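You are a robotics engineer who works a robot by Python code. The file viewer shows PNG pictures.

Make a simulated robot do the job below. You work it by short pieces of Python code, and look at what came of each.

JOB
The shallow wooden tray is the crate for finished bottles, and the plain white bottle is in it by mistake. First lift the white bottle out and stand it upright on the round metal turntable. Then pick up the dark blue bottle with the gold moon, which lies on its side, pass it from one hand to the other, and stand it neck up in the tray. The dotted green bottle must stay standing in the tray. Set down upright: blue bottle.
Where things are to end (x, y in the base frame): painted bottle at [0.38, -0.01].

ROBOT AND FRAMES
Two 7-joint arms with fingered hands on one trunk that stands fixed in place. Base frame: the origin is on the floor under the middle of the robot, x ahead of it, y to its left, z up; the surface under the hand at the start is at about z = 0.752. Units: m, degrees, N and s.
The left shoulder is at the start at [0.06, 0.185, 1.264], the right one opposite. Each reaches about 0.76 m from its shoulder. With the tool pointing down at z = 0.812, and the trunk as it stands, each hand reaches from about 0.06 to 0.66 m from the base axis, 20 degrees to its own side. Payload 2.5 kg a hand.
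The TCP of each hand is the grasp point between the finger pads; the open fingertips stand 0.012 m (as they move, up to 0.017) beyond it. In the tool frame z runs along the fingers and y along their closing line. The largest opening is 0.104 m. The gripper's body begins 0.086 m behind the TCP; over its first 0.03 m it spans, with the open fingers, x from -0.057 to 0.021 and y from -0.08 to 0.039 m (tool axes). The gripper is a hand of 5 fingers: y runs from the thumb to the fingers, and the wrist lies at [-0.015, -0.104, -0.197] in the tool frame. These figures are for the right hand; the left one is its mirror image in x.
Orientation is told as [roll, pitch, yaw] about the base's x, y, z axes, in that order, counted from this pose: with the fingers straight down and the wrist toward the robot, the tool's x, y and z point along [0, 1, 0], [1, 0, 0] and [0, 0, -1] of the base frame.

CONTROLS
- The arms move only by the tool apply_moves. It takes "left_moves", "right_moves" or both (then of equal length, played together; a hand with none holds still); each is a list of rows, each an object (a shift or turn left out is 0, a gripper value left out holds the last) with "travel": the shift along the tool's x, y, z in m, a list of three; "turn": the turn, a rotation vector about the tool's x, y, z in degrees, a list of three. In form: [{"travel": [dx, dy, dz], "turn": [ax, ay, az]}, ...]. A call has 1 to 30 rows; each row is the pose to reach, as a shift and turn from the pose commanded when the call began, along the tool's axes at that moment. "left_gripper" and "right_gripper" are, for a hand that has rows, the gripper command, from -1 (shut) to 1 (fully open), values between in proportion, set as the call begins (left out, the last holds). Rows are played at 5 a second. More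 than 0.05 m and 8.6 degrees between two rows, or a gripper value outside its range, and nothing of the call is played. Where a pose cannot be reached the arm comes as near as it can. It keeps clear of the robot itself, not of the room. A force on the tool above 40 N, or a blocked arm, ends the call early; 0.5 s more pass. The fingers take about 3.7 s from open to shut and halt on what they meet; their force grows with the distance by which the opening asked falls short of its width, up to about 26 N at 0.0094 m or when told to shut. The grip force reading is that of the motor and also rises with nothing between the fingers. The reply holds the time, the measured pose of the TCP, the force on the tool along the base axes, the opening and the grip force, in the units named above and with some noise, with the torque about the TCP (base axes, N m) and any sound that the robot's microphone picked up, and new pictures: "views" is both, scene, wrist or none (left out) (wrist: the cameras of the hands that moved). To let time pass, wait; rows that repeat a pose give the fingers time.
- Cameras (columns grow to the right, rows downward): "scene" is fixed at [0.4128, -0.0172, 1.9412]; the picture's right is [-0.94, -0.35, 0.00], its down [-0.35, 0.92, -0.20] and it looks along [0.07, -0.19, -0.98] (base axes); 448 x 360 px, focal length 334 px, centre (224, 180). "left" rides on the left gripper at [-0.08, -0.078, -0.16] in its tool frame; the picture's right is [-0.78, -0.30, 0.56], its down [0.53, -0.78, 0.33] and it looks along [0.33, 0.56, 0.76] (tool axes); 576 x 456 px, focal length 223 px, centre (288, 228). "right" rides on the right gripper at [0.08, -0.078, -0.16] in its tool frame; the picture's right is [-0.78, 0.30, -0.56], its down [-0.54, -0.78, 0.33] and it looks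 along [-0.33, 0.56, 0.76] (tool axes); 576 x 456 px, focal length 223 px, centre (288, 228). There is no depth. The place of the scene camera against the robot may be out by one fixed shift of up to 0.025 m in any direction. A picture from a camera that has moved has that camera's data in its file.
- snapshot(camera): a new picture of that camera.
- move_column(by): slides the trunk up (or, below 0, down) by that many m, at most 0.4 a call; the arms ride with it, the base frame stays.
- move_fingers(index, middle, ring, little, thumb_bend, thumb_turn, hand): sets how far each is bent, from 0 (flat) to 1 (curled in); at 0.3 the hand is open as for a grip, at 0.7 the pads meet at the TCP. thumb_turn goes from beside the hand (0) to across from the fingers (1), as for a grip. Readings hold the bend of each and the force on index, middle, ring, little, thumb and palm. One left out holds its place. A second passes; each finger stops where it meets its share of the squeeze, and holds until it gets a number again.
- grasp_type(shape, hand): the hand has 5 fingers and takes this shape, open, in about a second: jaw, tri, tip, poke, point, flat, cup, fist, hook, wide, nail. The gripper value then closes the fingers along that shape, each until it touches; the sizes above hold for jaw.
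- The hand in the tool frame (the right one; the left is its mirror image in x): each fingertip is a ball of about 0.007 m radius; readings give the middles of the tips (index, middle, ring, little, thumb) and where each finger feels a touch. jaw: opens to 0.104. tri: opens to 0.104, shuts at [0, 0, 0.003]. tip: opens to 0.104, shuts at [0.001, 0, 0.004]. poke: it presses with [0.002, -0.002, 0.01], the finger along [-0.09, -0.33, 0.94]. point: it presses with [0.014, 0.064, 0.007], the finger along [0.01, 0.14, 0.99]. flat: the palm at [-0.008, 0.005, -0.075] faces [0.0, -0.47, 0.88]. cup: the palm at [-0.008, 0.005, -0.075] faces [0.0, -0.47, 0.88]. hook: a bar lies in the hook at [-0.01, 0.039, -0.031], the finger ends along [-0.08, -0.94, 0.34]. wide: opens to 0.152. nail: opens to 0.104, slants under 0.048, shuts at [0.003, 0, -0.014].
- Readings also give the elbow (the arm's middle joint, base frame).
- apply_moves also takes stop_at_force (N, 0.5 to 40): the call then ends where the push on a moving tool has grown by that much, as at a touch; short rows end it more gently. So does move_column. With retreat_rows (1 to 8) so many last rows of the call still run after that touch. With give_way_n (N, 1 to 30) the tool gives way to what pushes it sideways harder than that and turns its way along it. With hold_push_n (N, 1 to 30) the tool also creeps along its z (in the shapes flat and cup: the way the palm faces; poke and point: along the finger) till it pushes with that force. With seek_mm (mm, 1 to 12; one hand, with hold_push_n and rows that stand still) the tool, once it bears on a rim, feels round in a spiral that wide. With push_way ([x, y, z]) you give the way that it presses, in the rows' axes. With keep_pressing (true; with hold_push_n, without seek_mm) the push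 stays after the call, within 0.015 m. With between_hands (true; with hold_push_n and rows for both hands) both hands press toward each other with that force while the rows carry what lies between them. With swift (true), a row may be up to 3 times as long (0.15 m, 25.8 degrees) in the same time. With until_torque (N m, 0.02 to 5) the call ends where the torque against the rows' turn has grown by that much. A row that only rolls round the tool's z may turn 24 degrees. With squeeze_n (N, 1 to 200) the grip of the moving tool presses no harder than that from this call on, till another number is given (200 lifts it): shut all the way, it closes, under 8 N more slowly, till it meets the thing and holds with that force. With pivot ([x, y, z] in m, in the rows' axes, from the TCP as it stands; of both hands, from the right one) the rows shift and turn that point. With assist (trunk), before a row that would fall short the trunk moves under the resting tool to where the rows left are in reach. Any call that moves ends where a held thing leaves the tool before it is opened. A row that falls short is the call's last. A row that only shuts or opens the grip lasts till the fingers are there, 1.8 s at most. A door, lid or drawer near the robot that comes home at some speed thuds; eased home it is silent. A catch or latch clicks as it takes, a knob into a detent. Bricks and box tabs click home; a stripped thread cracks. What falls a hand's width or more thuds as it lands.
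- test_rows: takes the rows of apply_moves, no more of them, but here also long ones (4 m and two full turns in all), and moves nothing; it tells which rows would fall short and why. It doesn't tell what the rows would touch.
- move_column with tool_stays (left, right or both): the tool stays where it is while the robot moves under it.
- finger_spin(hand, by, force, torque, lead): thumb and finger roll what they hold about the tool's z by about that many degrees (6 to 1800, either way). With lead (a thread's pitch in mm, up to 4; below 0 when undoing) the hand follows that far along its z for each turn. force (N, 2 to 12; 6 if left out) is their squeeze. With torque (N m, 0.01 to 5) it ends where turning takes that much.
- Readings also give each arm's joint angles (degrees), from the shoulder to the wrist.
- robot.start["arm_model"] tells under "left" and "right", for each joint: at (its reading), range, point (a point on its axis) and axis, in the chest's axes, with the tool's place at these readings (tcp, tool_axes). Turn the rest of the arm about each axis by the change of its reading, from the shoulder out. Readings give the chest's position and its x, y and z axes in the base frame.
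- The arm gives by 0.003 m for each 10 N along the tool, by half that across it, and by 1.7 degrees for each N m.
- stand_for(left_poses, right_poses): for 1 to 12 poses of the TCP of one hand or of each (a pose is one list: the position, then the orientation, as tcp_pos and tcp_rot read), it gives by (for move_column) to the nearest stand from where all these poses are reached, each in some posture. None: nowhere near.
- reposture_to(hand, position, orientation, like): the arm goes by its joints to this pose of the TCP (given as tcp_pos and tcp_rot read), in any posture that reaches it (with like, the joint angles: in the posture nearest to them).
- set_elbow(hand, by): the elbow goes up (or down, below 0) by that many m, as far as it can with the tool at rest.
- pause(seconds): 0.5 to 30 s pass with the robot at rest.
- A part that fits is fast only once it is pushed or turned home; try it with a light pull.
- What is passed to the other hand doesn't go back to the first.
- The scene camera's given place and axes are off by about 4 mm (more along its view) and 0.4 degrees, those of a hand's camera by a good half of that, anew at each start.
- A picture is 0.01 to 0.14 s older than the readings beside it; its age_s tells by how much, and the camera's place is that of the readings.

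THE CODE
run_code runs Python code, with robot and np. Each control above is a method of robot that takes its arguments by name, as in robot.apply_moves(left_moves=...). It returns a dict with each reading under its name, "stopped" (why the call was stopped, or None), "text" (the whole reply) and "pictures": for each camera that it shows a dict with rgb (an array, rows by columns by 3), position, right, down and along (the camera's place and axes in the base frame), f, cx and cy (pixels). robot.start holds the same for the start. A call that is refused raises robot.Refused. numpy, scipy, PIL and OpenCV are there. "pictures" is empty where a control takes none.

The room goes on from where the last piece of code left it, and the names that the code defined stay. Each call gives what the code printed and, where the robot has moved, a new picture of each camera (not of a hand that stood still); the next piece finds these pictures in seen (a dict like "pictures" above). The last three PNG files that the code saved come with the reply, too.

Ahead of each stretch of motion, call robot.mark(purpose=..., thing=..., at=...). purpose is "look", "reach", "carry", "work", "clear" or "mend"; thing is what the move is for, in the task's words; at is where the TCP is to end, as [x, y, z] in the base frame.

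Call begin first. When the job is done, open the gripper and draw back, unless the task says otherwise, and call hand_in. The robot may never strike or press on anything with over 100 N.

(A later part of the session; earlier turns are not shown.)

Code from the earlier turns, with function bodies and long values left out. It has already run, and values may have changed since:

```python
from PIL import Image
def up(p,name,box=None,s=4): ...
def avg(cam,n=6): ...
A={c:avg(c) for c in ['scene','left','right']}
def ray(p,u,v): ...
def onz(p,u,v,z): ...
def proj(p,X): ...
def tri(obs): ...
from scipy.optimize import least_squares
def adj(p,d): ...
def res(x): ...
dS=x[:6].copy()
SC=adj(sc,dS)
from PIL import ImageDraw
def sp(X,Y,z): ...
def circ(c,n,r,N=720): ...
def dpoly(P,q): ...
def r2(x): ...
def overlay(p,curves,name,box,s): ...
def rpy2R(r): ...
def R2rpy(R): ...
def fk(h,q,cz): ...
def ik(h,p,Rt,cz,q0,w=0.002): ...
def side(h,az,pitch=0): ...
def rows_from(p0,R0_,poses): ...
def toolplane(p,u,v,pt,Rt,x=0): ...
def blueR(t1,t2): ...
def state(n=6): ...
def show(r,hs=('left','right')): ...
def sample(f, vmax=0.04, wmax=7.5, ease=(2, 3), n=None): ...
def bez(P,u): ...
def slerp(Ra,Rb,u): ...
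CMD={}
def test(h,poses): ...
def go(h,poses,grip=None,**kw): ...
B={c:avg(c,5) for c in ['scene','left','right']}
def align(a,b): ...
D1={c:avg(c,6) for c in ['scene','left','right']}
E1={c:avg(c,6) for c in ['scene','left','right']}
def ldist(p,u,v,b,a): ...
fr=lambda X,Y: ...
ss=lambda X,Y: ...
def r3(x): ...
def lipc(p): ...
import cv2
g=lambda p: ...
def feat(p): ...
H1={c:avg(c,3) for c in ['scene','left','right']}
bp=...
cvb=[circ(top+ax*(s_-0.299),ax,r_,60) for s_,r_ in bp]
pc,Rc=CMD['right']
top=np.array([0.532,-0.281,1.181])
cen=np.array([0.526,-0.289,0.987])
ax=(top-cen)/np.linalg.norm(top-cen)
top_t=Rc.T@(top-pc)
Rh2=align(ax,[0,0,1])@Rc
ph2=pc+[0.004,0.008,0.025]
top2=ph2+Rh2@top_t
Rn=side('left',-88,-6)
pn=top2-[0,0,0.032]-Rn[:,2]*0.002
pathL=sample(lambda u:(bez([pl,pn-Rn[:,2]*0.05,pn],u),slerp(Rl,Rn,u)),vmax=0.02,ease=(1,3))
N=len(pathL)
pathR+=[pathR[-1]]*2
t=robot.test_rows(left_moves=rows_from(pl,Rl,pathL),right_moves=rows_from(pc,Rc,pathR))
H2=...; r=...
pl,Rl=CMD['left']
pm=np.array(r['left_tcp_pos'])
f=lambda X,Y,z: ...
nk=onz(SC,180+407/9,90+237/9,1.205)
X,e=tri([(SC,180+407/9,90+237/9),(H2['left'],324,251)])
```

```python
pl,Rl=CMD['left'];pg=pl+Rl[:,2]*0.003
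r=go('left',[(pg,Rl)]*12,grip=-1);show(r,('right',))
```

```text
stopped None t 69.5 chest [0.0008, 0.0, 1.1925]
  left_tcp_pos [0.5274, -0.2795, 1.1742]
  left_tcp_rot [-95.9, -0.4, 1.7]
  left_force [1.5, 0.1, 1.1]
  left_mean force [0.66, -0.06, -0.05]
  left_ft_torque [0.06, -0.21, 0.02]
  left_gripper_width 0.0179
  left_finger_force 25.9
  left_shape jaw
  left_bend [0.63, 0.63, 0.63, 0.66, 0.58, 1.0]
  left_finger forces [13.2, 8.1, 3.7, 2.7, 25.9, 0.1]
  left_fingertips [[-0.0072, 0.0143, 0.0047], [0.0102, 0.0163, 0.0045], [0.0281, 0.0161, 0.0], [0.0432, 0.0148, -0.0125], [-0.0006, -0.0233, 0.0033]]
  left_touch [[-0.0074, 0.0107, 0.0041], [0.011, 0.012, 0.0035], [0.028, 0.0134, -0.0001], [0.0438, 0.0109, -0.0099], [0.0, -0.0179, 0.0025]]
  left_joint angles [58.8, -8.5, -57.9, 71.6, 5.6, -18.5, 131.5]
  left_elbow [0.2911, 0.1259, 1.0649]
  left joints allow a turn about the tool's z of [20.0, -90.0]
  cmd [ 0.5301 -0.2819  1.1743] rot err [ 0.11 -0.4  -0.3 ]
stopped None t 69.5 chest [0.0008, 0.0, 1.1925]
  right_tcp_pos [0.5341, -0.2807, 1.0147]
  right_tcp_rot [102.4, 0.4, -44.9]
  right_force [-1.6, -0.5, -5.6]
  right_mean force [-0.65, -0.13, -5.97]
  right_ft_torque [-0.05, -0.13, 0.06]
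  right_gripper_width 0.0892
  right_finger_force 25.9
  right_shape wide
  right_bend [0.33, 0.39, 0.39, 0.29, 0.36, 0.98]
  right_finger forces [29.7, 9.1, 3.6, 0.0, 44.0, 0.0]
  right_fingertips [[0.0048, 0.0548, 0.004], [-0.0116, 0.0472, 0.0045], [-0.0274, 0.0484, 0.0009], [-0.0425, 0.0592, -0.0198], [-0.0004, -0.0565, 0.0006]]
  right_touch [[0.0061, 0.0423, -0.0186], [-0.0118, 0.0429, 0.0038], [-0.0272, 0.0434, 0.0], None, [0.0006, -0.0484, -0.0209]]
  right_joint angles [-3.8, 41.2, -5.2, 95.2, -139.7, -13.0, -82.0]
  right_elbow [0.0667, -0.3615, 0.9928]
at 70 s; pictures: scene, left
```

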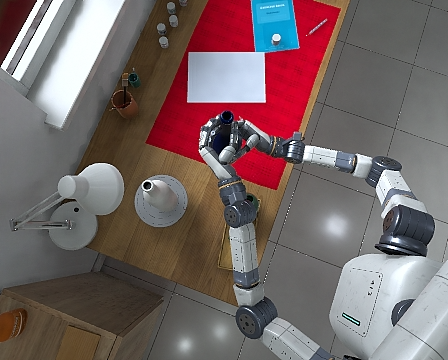

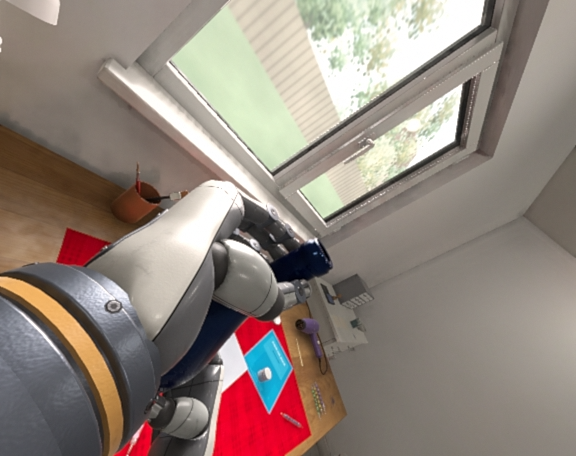

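```python
robot.mark(purpose='clear',thing='blue bottle',at=[0.44,-0.39,1.02])
r=go('right',[CMD['right']]*2,grip=0.8);show(r,('left',))
```

```text
stopped None t 71.6 chest [0.0009, -0.0001, 1.1925]
  right_tcp_pos [0.5341, -0.2805, 1.0145]
  right_tcp_rot [102.2, 0.6, -44.9]
  right_force [-0.9, -0.1, 1.2]
  right_mean force [-0.8, 0.02, -1.35]
  right_ft_torque [0.01, 0.03, 0.01]
  right_gripper_width 0.1415
  right_finger_force 0.0
  right_shape wide
  right_bend [0.21, 0.21, 0.19, 0.09, 0.0, 1.0]
  right_finger forces [0.0, 0.0, 0.0, 0.0, 0.5, 0.0]
  right_fingertips [[0.0061, 0.0743, -0.0077], [-0.0105, 0.076, -0.0067], [-0.0273, 0.0755, -0.011], [-0.0441, 0.0726, -0.0313], [-0.0011, -0.079, -0.0112]]
  right_touch [None, None, None, None, [-0.0065, -0.0343, -0.0459]]
  right_joint angles [-3.9, 41.0, -4.9, 95.5, -139.6, -12.4, -82.2]
  right_elbow [0.0652, -0.3638, 0.9863]
  right joints allow a turn about the tool's z of [160.0, -80.0]
  cmd [ 0.534 -0.282  1.015] rot err [-0.03  0.29  0.09]
stopped None t 71.6 chest [0.0009, -0.0001, 1.1925]
  left_tcp_pos [0.5279, -0.2804, 1.174]
  left_tcp_rot [-95.8, -0.3, 1.8]
  left_force [0.2, -0.3, -1.5]
  left_mean force [0.91, -0.16, -0.1]
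  left_ft_torque [0.05, -0.1, 0.04]
  left_gripper_width 0.0174
  left_finger_force 26.3
  left_shape jaw
  left_bend [0.63, 0.63, 0.63, 0.66, 0.59, 1.0]
  left_finger forces [12.5, 8.9, 2.3, 1.7, 25.4, 0.0]
  left_fingertips [[-0.0045, 0.015, 0.004], [0.0114, 0.0152, 0.0049], [0.0269, 0.0173, 0.0005], [0.0422, 0.0132, -0.0116], [0.0012, -0.0233, 0.0026]]
  left_touch [[-0.0048, 0.0118, 0.0042], [0.0114, 0.0109, 0.0041], [0.0277, 0.0114, -0.0002], [0.0441, 0.0104, -0.0102], [0.0008, -0.0172, 0.0023]]
  left_joint angles [58.7, -8.6, -57.9, 71.4, 5.6, -18.4, 131.5]
  left_elbow [0.2922, 0.1257, 1.0632]
at 72 s; pictures: scene, right
```

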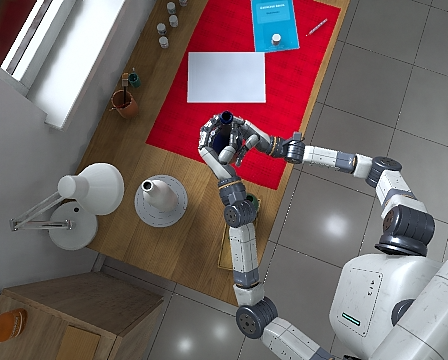

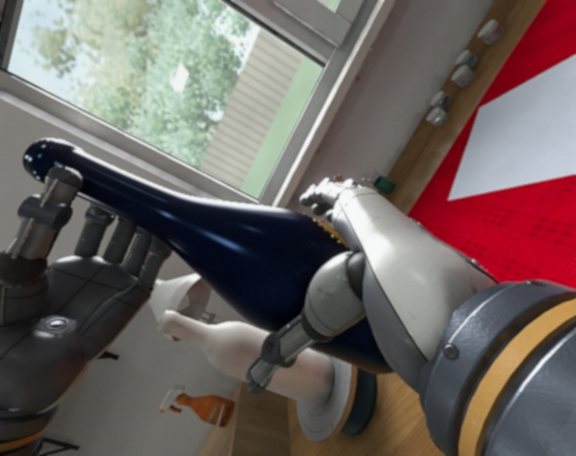

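```python
pc,Rc=CMD['right'];pe=pc+np.array([-0.085,-0.10,-0.005])
Re=side('right',50,5)
path=sample(lambda u:(bez([pc,pc+[-0.045,-0.045,-0.005],pe],u),slerp(Rc,Re,u**2)),vmax=0.025,ease=(2,2))
t=test('right',path)
if 'every row' in t['text']:
    robot.mark(purpose='clear',thing='blue bottle',at=pe.tolist())
    r=go('right',path);show(r,('left',))
```

```text
8 rows: every row is in reach
right fingertips at the last pose, as now bent (base frame): [[0.501, -0.435, 1.016], [0.501, -0.436, 0.999], [0.498, -0.44, 0.983], [0.481, -0.454, 0.968], [0.381, -0.339, 1.009]]
stopped None t 73.8 chest [0.0009, -0.0001, 1.1925]
  right_tcp_pos [0.4493, -0.381, 1.0105]
  right_tcp_rot [85.1, 0.2, -40.1]
  right_force [-0.6, 0.6, -0.5]
  right_ft_torque [-0.01, 0.02, -0.02]
  right_gripper_width 0.1397
  right_finger_force 0.0
  right_shape wide
  right_bend [0.21, 0.21, 0.19, 0.09, 0.0, 1.0]
  right_finger forces [0.1, 0.0, 0.1, 0.0, 0.0, 0.1]
  right_fingertips [[0.0061, 0.0743, -0.0077], [-0.0105, 0.076, -0.0067], [-0.0273, 0.0755, -0.011], [-0.0441, 0.0726, -0.0313], [0.0, -0.0769, -0.0092]]
  right_joint angles [-52.0, 71.5, 25.1, 97.8, -138.5, -25.1, -64.3]
  right_elbow [0.0102, -0.4459, 1.1322]
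  right joints allow a turn about the tool's z of [10.0, -90.0]
  cmd [ 0.449 -0.382  1.01 ] rot err [ 0.21  0.09 -0.1 ]
stopped None t 73.8 chest [0.0009, -0.0001, 1.1925]
  left_tcp_pos [0.528, -0.2804, 1.174]
  left_tcp_rot [-95.8, -0.2, 1.8]
  left_force [0.1, 0.5, 0.5]
  left_ft_torque [0.04, -0.07, -0.01]
  left_gripper_width 0.0177
  left_finger_force 26.6
  left_shape jaw
  left_bend [0.63, 0.64, 0.63, 0.68, 0.58, 1.0]
  left_finger forces [12.9, 8.7, 2.9, 1.4, 25.5, 0.1]
  left_fingertips [[-0.0053, 0.0157, 0.0035], [0.0114, 0.0152, 0.0049], [0.0282, 0.0165, 0.0009], [0.043, 0.0127, -0.0122], [0.0005, -0.0227, 0.0037]]
  left_touch [[-0.005, 0.0121, 0.0044], [0.0116, 0.011, 0.0036], [0.028, 0.0107, 0.0005], [0.0447, 0.0086, -0.0087], [0.0004, -0.0178, 0.0038]]
  left_joint angles [58.8, -8.6, -57.9, 71.4, 5.7, -18.6, 131.5]
  left_elbow [0.2923, 0.1279, 1.0638]
at 74 s; pictures: scene, right
```

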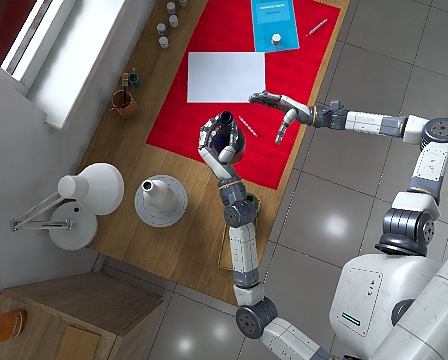

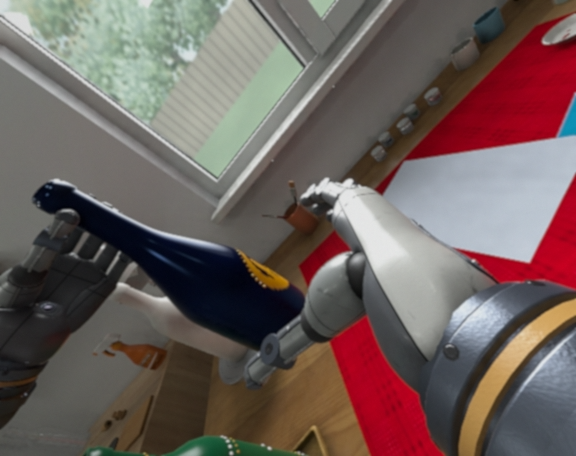

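```python
r=robot.pause(seconds=0.5);show(r,('left',));print(r['right_force'])
J1={c:avg(c,3) for c in ['scene','left','right']}
p=dict(J1['right']);p['rgb']=255*(p['rgb']/255)**0.65
up(p,'a.png',(0,160,340,456),4);up(J1['scene'],'b.png',(180,90,290,280),6)
p=dict(J1['left']);p['rgb']=255*(p['rgb']/255)**0.65
up(p,'c.png',(120,200,370,440),5)
```

```text
stopped None t 74.3 chest [0.0009, -0.0001, 1.1925]
  left_tcp_pos [0.5278, -0.2804, 1.1741]
  left_tcp_rot [-95.8, -0.2, 1.8]
  left_force [0.3, 0.4, -0.4]
  left_mean force [0.2, 0.05, -0.25]
  left_ft_torque [0.05, -0.03, -0.01]
  left_gripper_width 0.0176
  left_finger_force 25.9
  left_shape jaw
  left_bend [0.63, 0.64, 0.63, 0.68, 0.58, 1.0]
  left_finger forces [12.9, 8.6, 2.9, 1.4, 25.4, 0.0]
  left_fingertips [[-0.0053, 0.0157, 0.0035], [0.0114, 0.0152, 0.0049], [0.0282, 0.0165, 0.0009], [0.043, 0.0127, -0.0122], [0.0005, -0.0227, 0.0037]]
  left_touch [[-0.0042, 0.0119, 0.0035], [0.0109, 0.0107, 0.0036], [0.0277, 0.0111, 0.0007], [0.0442, 0.008, -0.0096], [0.0003, -0.0187, 0.0025]]
  left_joint angles [58.8, -8.6, -58.0, 71.4, 5.7, -18.6, 131.5]
  left_elbow [0.2923, 0.1279, 1.0638]
[-0.5, 0.5, 0.1]
at 74 s; pictures: scene, a.png, b.png, c.png
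```

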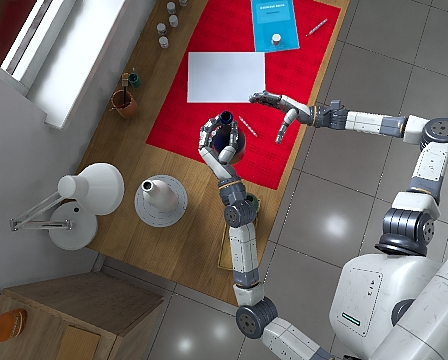

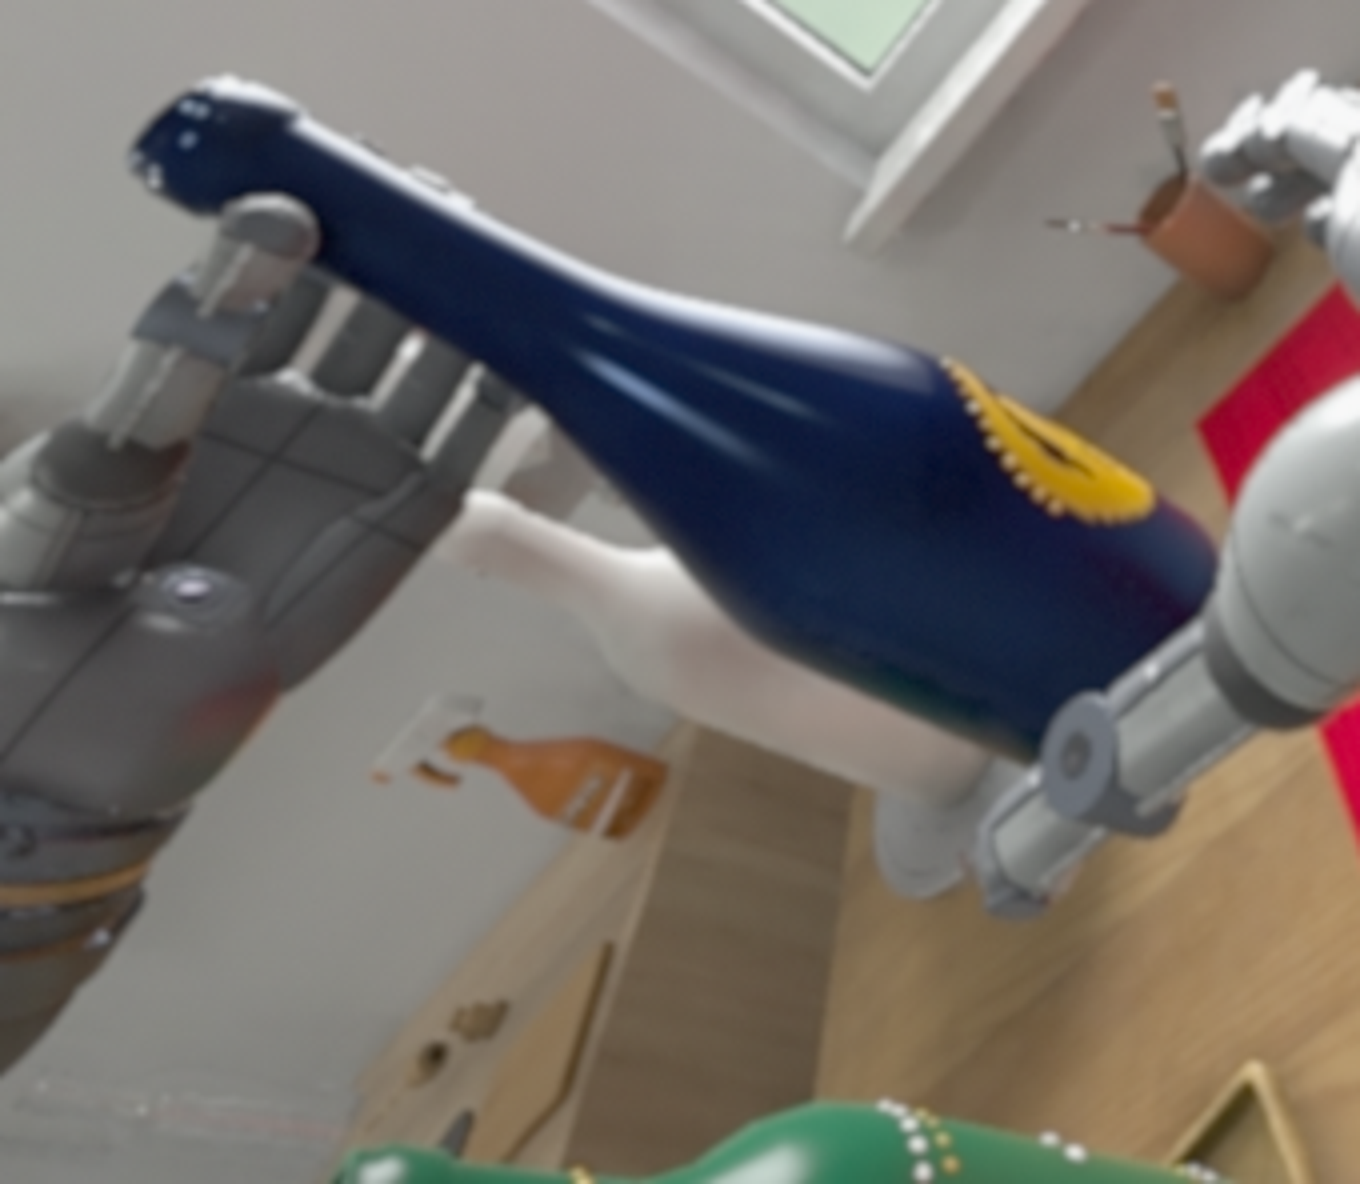

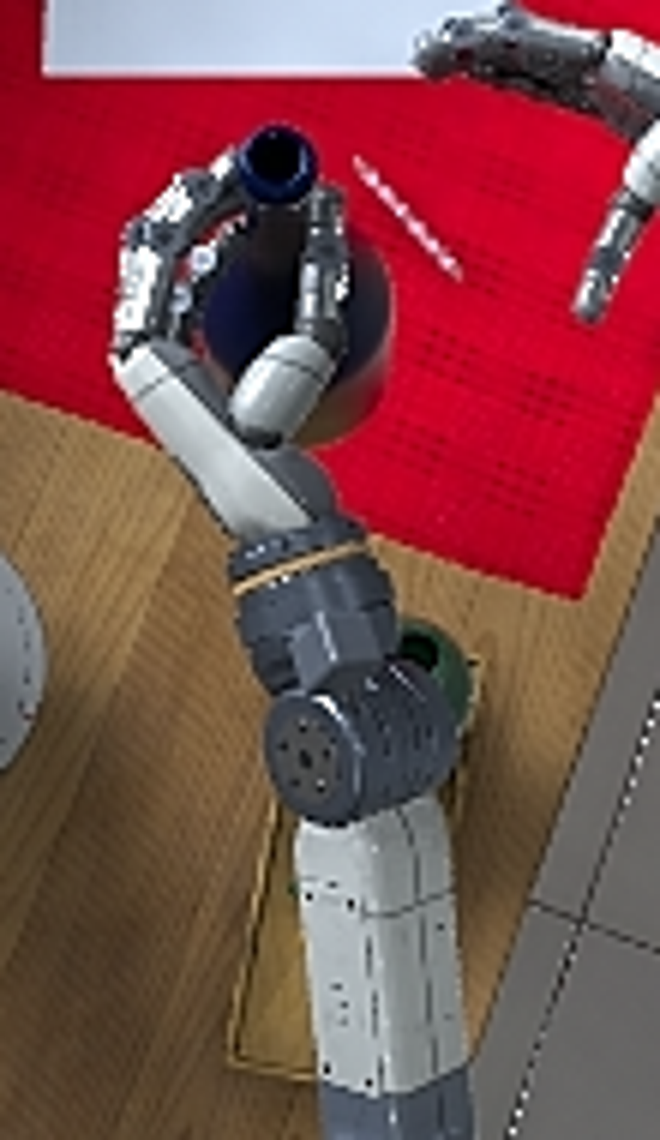

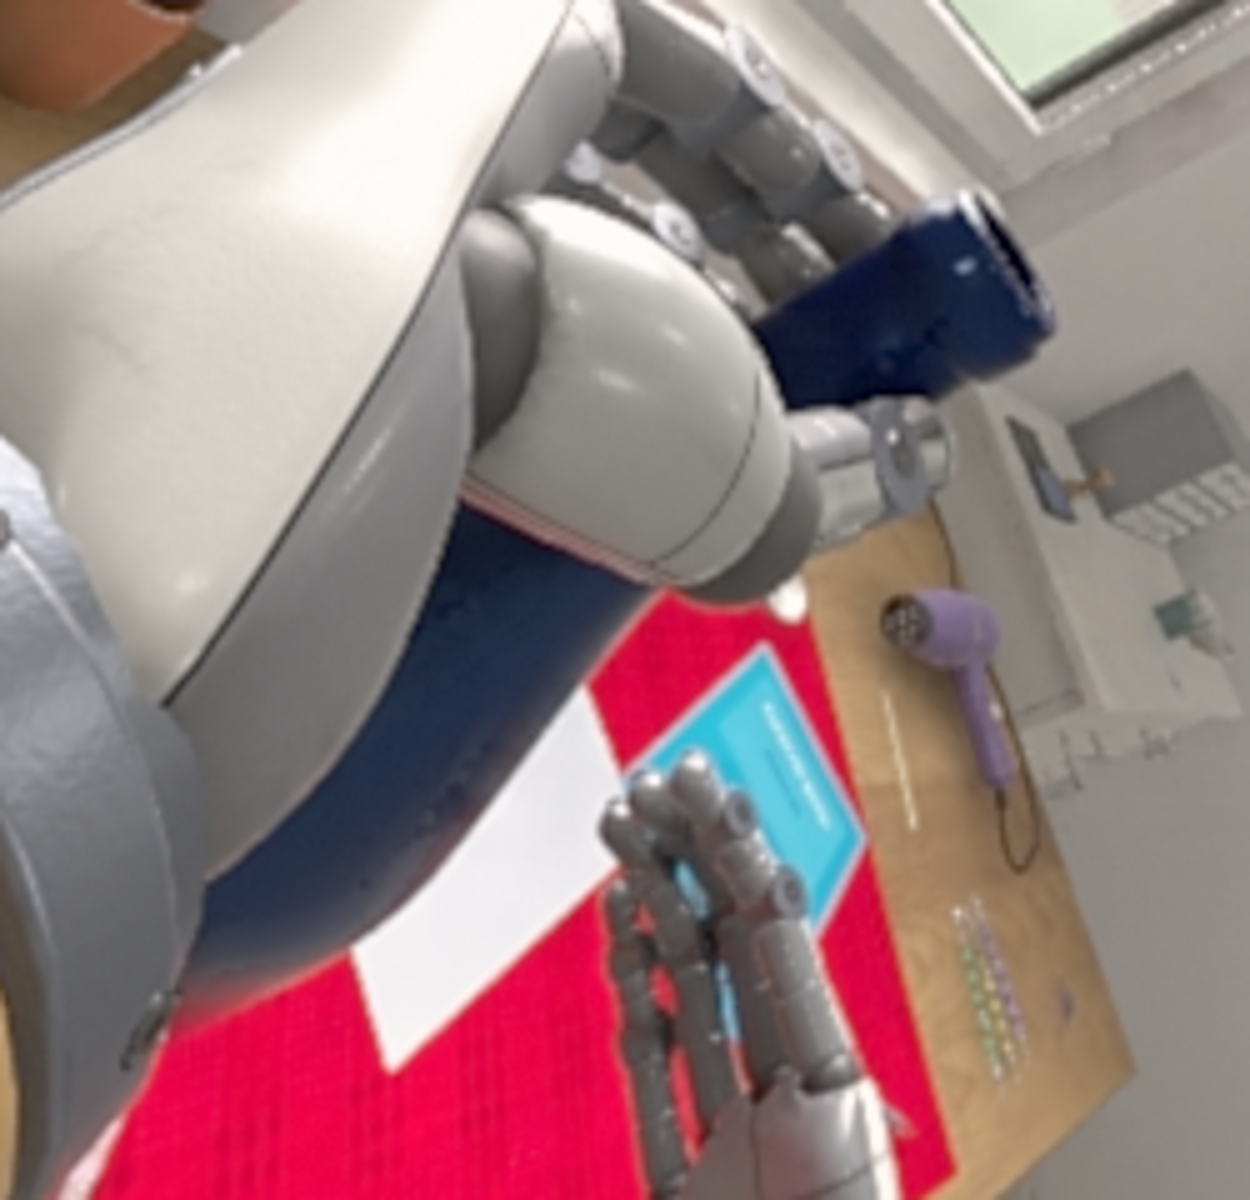

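```python
ta=np.radians(100.2);tl=np.array([np.cos(ta),np.sin(ta),0]);tw=np.array([np.sin(ta),-np.cos(ta),0]);tc=np.array([0.397,-0.065,0])
def rect(p,z,res=0.0005,W=0.08,Lh=0.15):
    w=np.arange(-W,W,res);l=np.arange(-Lh,Lh,res)
    X=tc+w[None,:,None]*tw+l[:,None,None]*tl+np.array([0,0,z])
    uv=(proj(p,X.reshape(-1,3)).reshape(len(l),len(w),2)-0.5).astype(np.float32)
    return cv2.remap(np.array(p['rgb'],np.float32),uv[...,0],uv[...,1],cv2.INTER_CUBIC).clip(0,255)
views=[adj(E1['scene'],dS),A['right'],D1['right'],A['left'],B['left']]
ims=[]
for p in views:
    a=255*(rect(p,0.773)/255)**0.75
    for w in(-0.055,-0.05,0,0.05,0.055): a[::6,int(round((w+0.08)/0.0005))]=[0,255,255]
    ims.append(a)
Image.fromarray(np.concatenate(ims,1).astype(np.uint8)).save('a.png')
```

```text
at 74 s; pictures: a.png
```

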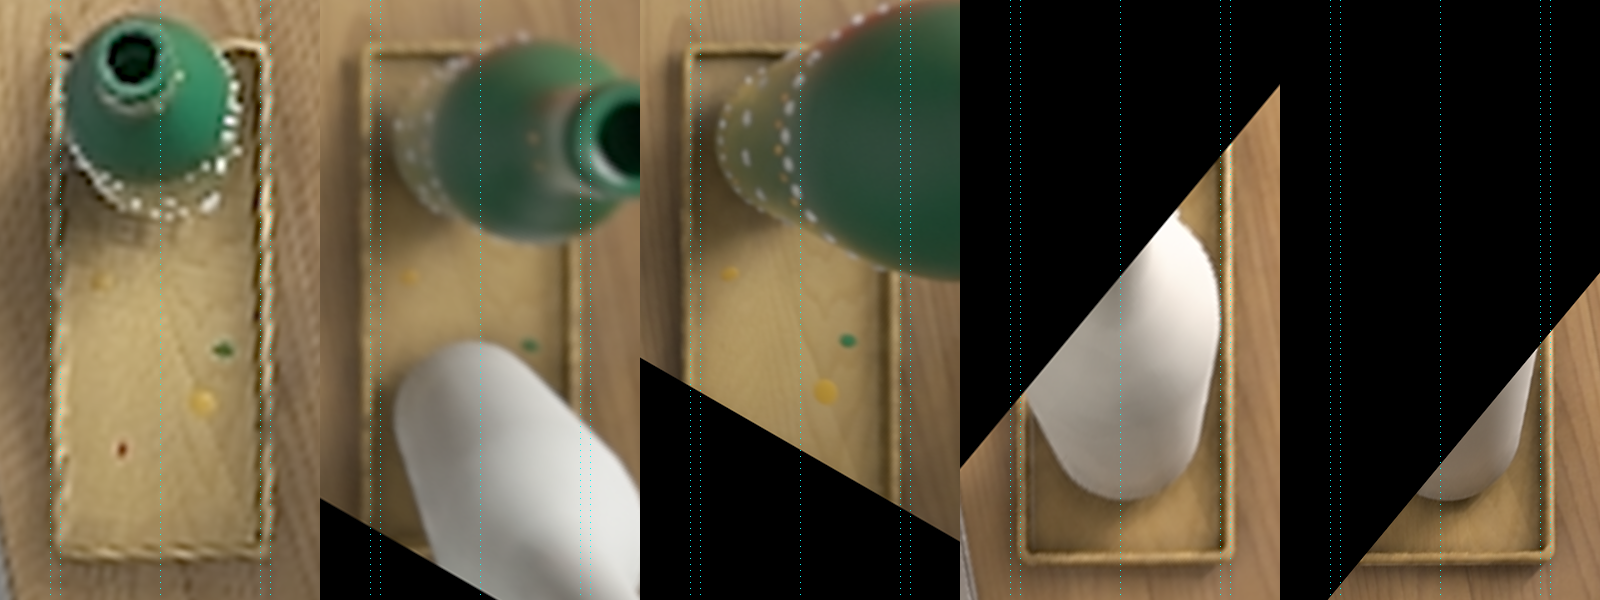

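```python
import matplotlib
matplotlib.use('Agg')
import matplotlib.pyplot as plt
fig,axs=plt.subplots(5,1,figsize=(14,12))
rng=[(260,520),(250,330),(280,370),(480,535),(500,540)]
w=np.arange(-0.08,0.08,0.0005)*1000
for a_,p,(i0,i1) in zip(axs,views,rng):
    a_.plot(w,rect(p,0.773)[i0:i1].mean((0,2)));a_.set_xticks(np.arange(-70,71,5));a_.grid()
fig.tight_layout();fig.savefig('a.png',dpi=90)
```

```text
Traceback (most recent call last):
  File "code39", line 2, in <module>
    import matplotlib
ModuleNotFoundError: No module named 'matplotlib'
at 74 s; pictures: none, as the robot has not moved
```

```python
rng=[(260,520),(250,330),(280,370),(480,535),(500,540)]
w=np.arange(-0.08,0.08,0.0005)*1000
def plot(curves,name):
    im=Image.new('RGB',(1440,220*len(curves)),'white');d=ImageDraw.Draw(im)
    for k,c in enumerate(curves):
        for g_ in range(-75,76,5): d.line([((g_+80)*9,k*220),((g_+80)*9,k*220+205)],fill=(210,210,210));d.text(((g_+80)*9-6,k*220+206),str(g_),fill='black')
        c=(c-c.min())/(c.max()-c.min());d.line([((x_+80)*9,k*220+200-195*y_) for x_,y_ in zip(w,c)],fill='blue',width=2)
    im.save(name)
plot([rect(p,0.773)[i0:i1].mean((0,2)) for p,(i0,i1) in zip(views,rng)],'a.png')
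```

```text
at 74 s; pictures: a.png
```

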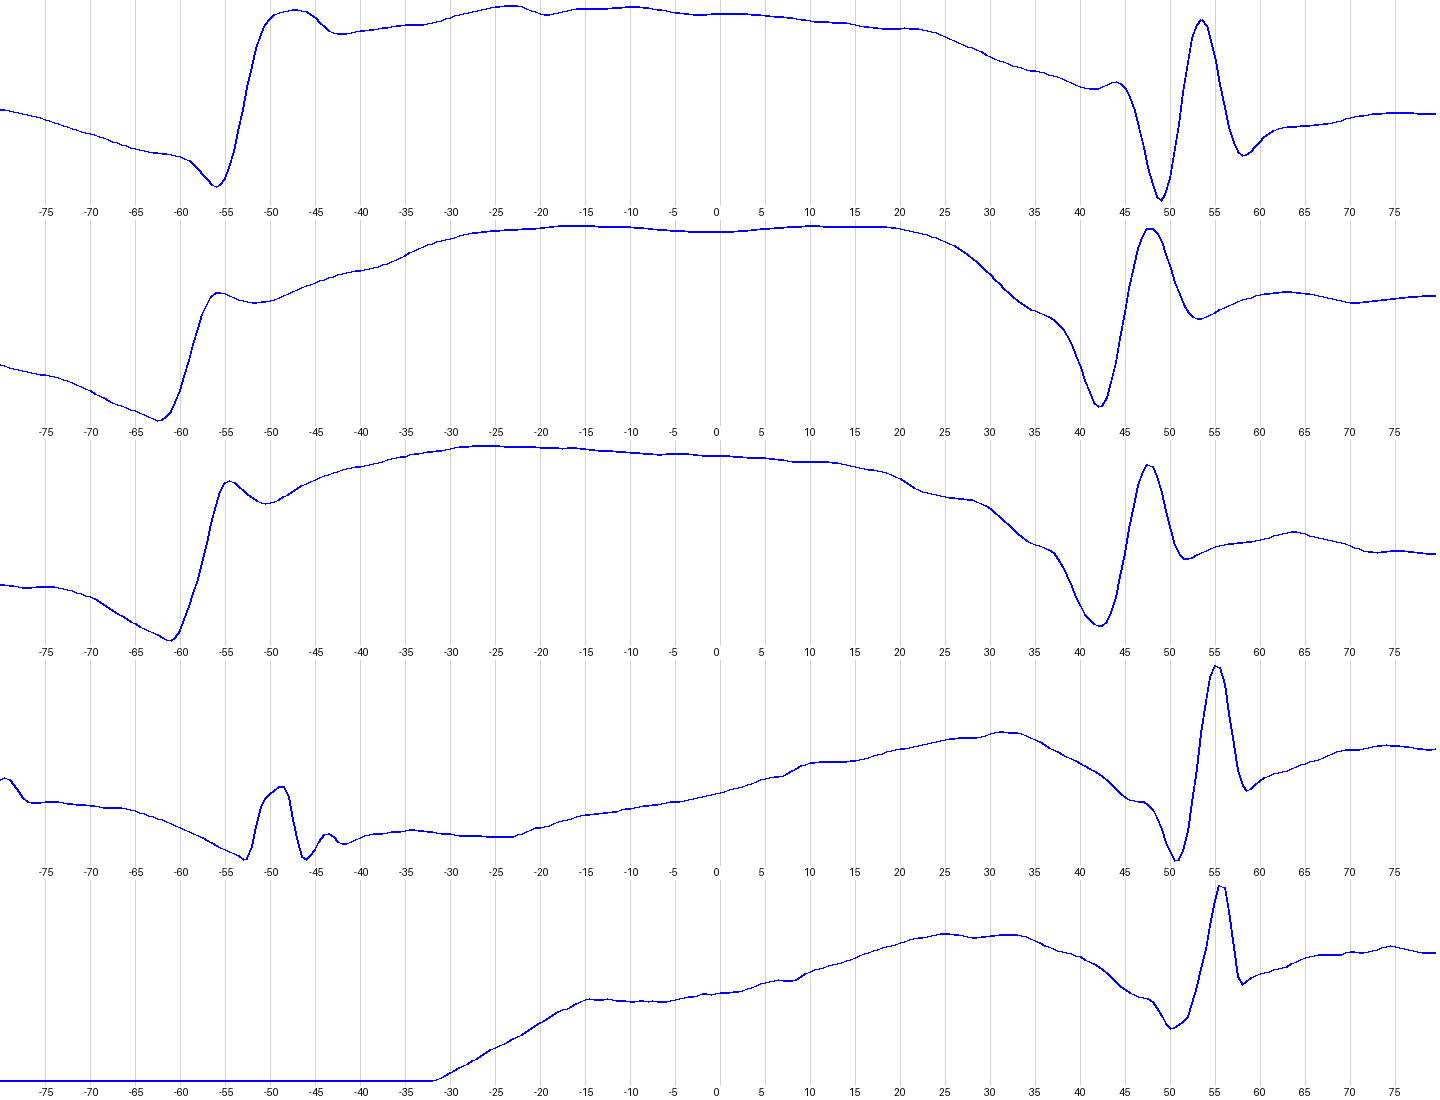

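```python
PS=np.array([0.0,0.003,0.008,0.015,0.06,0.112,0.125,0.152,0.19,0.213,0.245,0.28]);PR=np.array([0.036,0.042,0.0458,0.0472,0.0472,0.0472,0.0455,0.0363,0.0225,0.0168,0.015,0.0143])
JR,JL,JS=J1['right'],J1['left'],SC
oR=[(X/4,160+Y/4) for X,Y in [(330,128),(500,217),(620,278),(720,302),(830,326),(940,356),(1160,495),(1200,522),(340,282),(440,338),(520,394),(620,495),(700,588),(765,642),(860,688),(950,728),(1030,762)]]
oL=[(120+X/5,200+Y/5) for X,Y in [(655,597),(580,675),(480,820),(410,898),(340,945),(270,980),(200,1020),(760,322),(850,265),(950,390)]]
oS=[(180+X/6,90+Y/6) for X,Y in [(396,305),(391,360),(203,320),(310,445)]]
sg=np.linspace(0,0.28,281);rg_=np.interp(sg,PS,PR)
def sil(p,u,v,b,a,k=1.0):
    # least (radial distance - radius) of the ray over the bottle's length
    o,d=ray(p,u,v);o=o-b;da=d@a
    if abs(da)>0.3:
        t=(sg-o@a)/da;X=o+np.outer(t,d);return (np.linalg.norm(X-np.outer(sg,a),axis=1)-rg_*k).min()
    t=np.linspace(-0.06,0.06,481)+np.linalg.lstsq(np.c_[d,-a],-o,rcond=None)[0][0];X=o+np.outer(t,d);s_=X@a
    return (np.linalg.norm(X-np.outer(s_,a),axis=1)-np.interp(s_,PS,PR)*k).min()
def r4(x):
    a=np.array([x[3],x[4],1]);a/=np.linalg.norm(a);b=x[:3]-a*0.299
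    cR,cL,cS=adj(JR,x[6:12]),adj(JL,x[12:18]),adj(JS,np.r_[x[18:21],0,0,0])
    r=[sil(c,u,v,b,a,x[5])/sd for c,O,sd in((cR,oR,0.0008),(cL,oL,0.0007),(cS,oS,0.001)) for u,v in O]
    r+=list((proj(cS,x[:3])-[180+277/6,90+163/6])/0.4)+list((proj(cL,x[:3])-[120+1012/5,200+257/5])/0.8)+list((proj(cR,x[:3])-[183/4,160+128/4])/1.5)
    r+=list(x[6:9]/0.003)+list(x[9:12]/0.004)+list(x[12:15]/0.0015)+list(x[15:18]/0.003)+list(x[18:21]/0.003)
    return r
s=least_squares(r4,np.r_[0.528,-0.281,1.206,0.03,0,1,np.zeros(15)],x_scale=0.01,diff_step=None);print(np.round(s.x,4),s.cost,np.round(s.fun[:37],1))
topb=s.x[:3];axb=np.array([s.x[3],s.x[4],1]);axb/=np.linalg.norm(axb)
pm=np.array(r['left_tcp_pos']);Rm=rpy2R(r['left_tcp_rot'])
base_t=Rm.T@(topb-axb*0.299-pm);ax_t=Rm.T@axb;print(base_t,ax_t,'at tcp',base_t-ax_t*base_t[0]/ax_t[0])
```

```text
[ 5.3120e-01 -2.8570e-01  1.2029e+00  4.3100e-02  2.8400e-02  1.0007e+00
  1.4000e-03 -3.8000e-03 -3.0000e-03 -4.0000e-03 -2.1000e-03 -1.8000e-03
 -9.0000e-04  1.3000e-03  1.0000e-04  6.0000e-04  1.4000e-03 -2.0000e-04
  2.3000e-03 -1.3000e-03  2.5000e-03] 16.95391905719181 [ 0.7  1.5 -0.3  0.8  0.6  0.4 -0.8  0.1  0.1 -0.2  0.5  0.8  1.9  0.5
  0.3  0.  -0.8  0.6 -1.1  1.3  0.5 -0.5 -1.  -0.2 -1.  -0.5 -0.9  0.5
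 -1.2 -1.3 -0.5  0.4 -1.   0.3  0.2 -1.3 -1.8]
[ 0.26972555 -0.01085118 -0.01383172] [-0.99612693  0.04743925  0.0740315 ] at tcp [0.         0.00199415 0.00621411]
at 74 s; pictures: none, as the robot has not moved
```

```python
pl,Rl=CMD['left']
Rf=side('left',-89,-6);a_=Rf@ax_t;a_=a_*[1.12,1.12,1];a_/=np.linalg.norm(a_);Rf=align(a_,[0,0,1])@Rf
tgt=tc+tl*0.058+tw*0.0025
hov=tgt+[0,0,0.790]-Rf@base_t
ctrl=[pl,pl+[0.01,0.10,0],[0.565,-0.03,1.165],[0.45,hov[1]+0.005,1.13],hov+[0,0,0.04],hov]
path=sample(lambda u:(bez(ctrl,u),slerp(Rl,Rf,u*1.5)),vmax=0.026,ease=(3,5))
for p,R in path:
    b=p+R@base_t;wv=p+R@[0.015,-0.104,-0.197]
    print(np.round(b,3),'green',round(np.linalg.norm(b[:2]-[0.411,-0.145])-0.085,3),'white',round(np.linalg.norm(b[:2]-[0.668,-0.074])-0.085,3),'wrist',round(np.linalg.norm(wv-[0.411,-0.145,1.045]),3))
t=test('left',path+[(hov-[0,0,0.04],Rf)])
if 'every row' in t['text']:
    robot.mark(purpose='carry',thing='blue bottle',at=(hov-[0,0,0.033]).tolist())
    r=go('left',path)
```

```text
[ 0.521 -0.29   0.905] green 0.097 white 0.177 wrist 0.112
[ 0.522 -0.278  0.904] green 0.088 white 0.165 wrist 0.119
[ 0.525 -0.258  0.904] green 0.076 white 0.148 wrist 0.131
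[ 0.528 -0.233  0.903] green 0.061 white 0.127 wrist 0.149
[ 0.53  -0.207  0.901] green 0.049 white 0.107 wrist 0.169
[ 0.53  -0.182  0.899] green 0.04 white 0.09 wrist 0.19
[ 0.529 -0.156  0.897] green 0.033 white 0.077 wrist 0.211
[ 0.525 -0.131  0.893] green 0.03 white 0.069 wrist 0.232
[ 0.519 -0.107  0.888] green 0.029 white 0.068 wrist 0.252
[ 0.51  -0.084  0.883] green 0.031 white 0.073 wrist 0.272
[ 0.498 -0.063  0.876] green 0.034 white 0.085 wrist 0.291
[ 0.483 -0.045  0.868] green 0.038 white 0.102 wrist 0.308
[ 0.466 -0.03   0.859] green 0.042 white 0.122 wrist 0.323
[ 0.447 -0.019  0.849] green 0.046 white 0.143 wrist 0.335
[ 0.426 -0.012  0.837] green 0.049 white 0.164 wrist 0.346
[ 0.41  -0.009  0.825] green 0.051 white 0.181 wrist 0.353
[ 0.398 -0.008  0.813] green 0.053 white 0.193 wrist 0.358
[ 0.392 -0.007  0.802] green 0.054 white 0.199 wrist 0.36
[ 0.389 -0.007  0.794] green 0.054 white 0.201 wrist 0.361
[ 0.389 -0.007  0.79 ] green 0.054 white 0.202 wrist 0.361
21 rows: every row is in reach
left fingertips at the last pose, as now bent (base frame): [[0.402, -0.004, 1.025], [0.402, -0.005, 1.01], [0.403, -0.003, 0.992], [0.4, 0.009, 0.976], [0.363, -0.004, 1.018]]
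stopped None t 79.3 chest [0.0012, -0.0001, 1.1928]
  left_tcp_pos [0.3869, 0.0007, 1.059]
  left_tcp_rot [-94.1, -3.2, 0.6]
  left_force [0.4, -0.5, 0.2]
  left_ft_torque [0.02, -0.01, 0.01]
  left_gripper_width 0.0173
  left_finger_force 26.0
  left_shape jaw
  left_bend [0.63, 0.64, 0.63, 0.67, 0.58, 1.0]
  left_finger forces [12.1, 9.4, 4.2, 0.7, 26.4, 0.1]
  left_fingertips [[-0.0058, 0.0159, 0.0041], [0.0115, 0.0147, 0.0036], [0.0282, 0.0165, 0.0009], [0.0447, 0.0125, -0.0119], [0.001, -0.0229, 0.0027]]
  left_touch [[-0.0055, 0.0121, 0.0043], [0.011, 0.011, 0.0042], [0.0278, 0.0119, 0.0004], [0.0464, 0.0076, -0.0092], [0.0016, -0.0189, 0.003]]
  left_joint angles [10.8, 52.0, -40.0, 125.7, 9.5, 1.6, 126.1]
  left_elbow [0.1077, 0.3902, 1.0252]
  left joints allow a turn about the tool's z of [360.0, -180.0]
  cmd [ 0.3856 -0.0023  1.0602] rot err [-0.06 -0.16 -0.35]
at 79 s; pictures: scene, left
```

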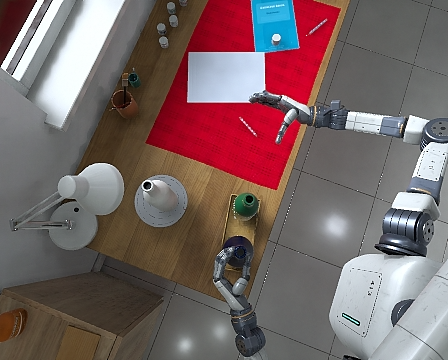

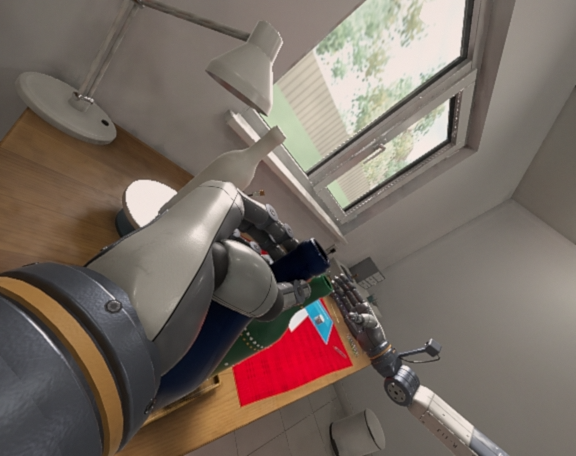

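```python
K1={c:avg(c,5) for c in ['scene','left']}
KL=K1['left'];KS=adj(K1['scene'],dS)
p=dict(KL);p['rgb']=255*(p['rgb']/255)**0.6
up(p,'a.png',(120,200,370,440),5)
up(KS,'b.png',(205,220,270,290),15)
ims=[]
for p,z in((KL,0.773),(KS,0.773),(KS,0.902)):
    a=255*(rect(p,z)/255)**0.6
    for w_ in(-0.05,0,0.05): a[::6,int(round((w_+0.08)/0.0005))]=[0,255,255]
    ims.append(a)
up({'rgb':np.concatenate(ims,1)},'c.png',None,1.6)
```

```text
at 79 s; pictures: a.png, b.png, c.png
```

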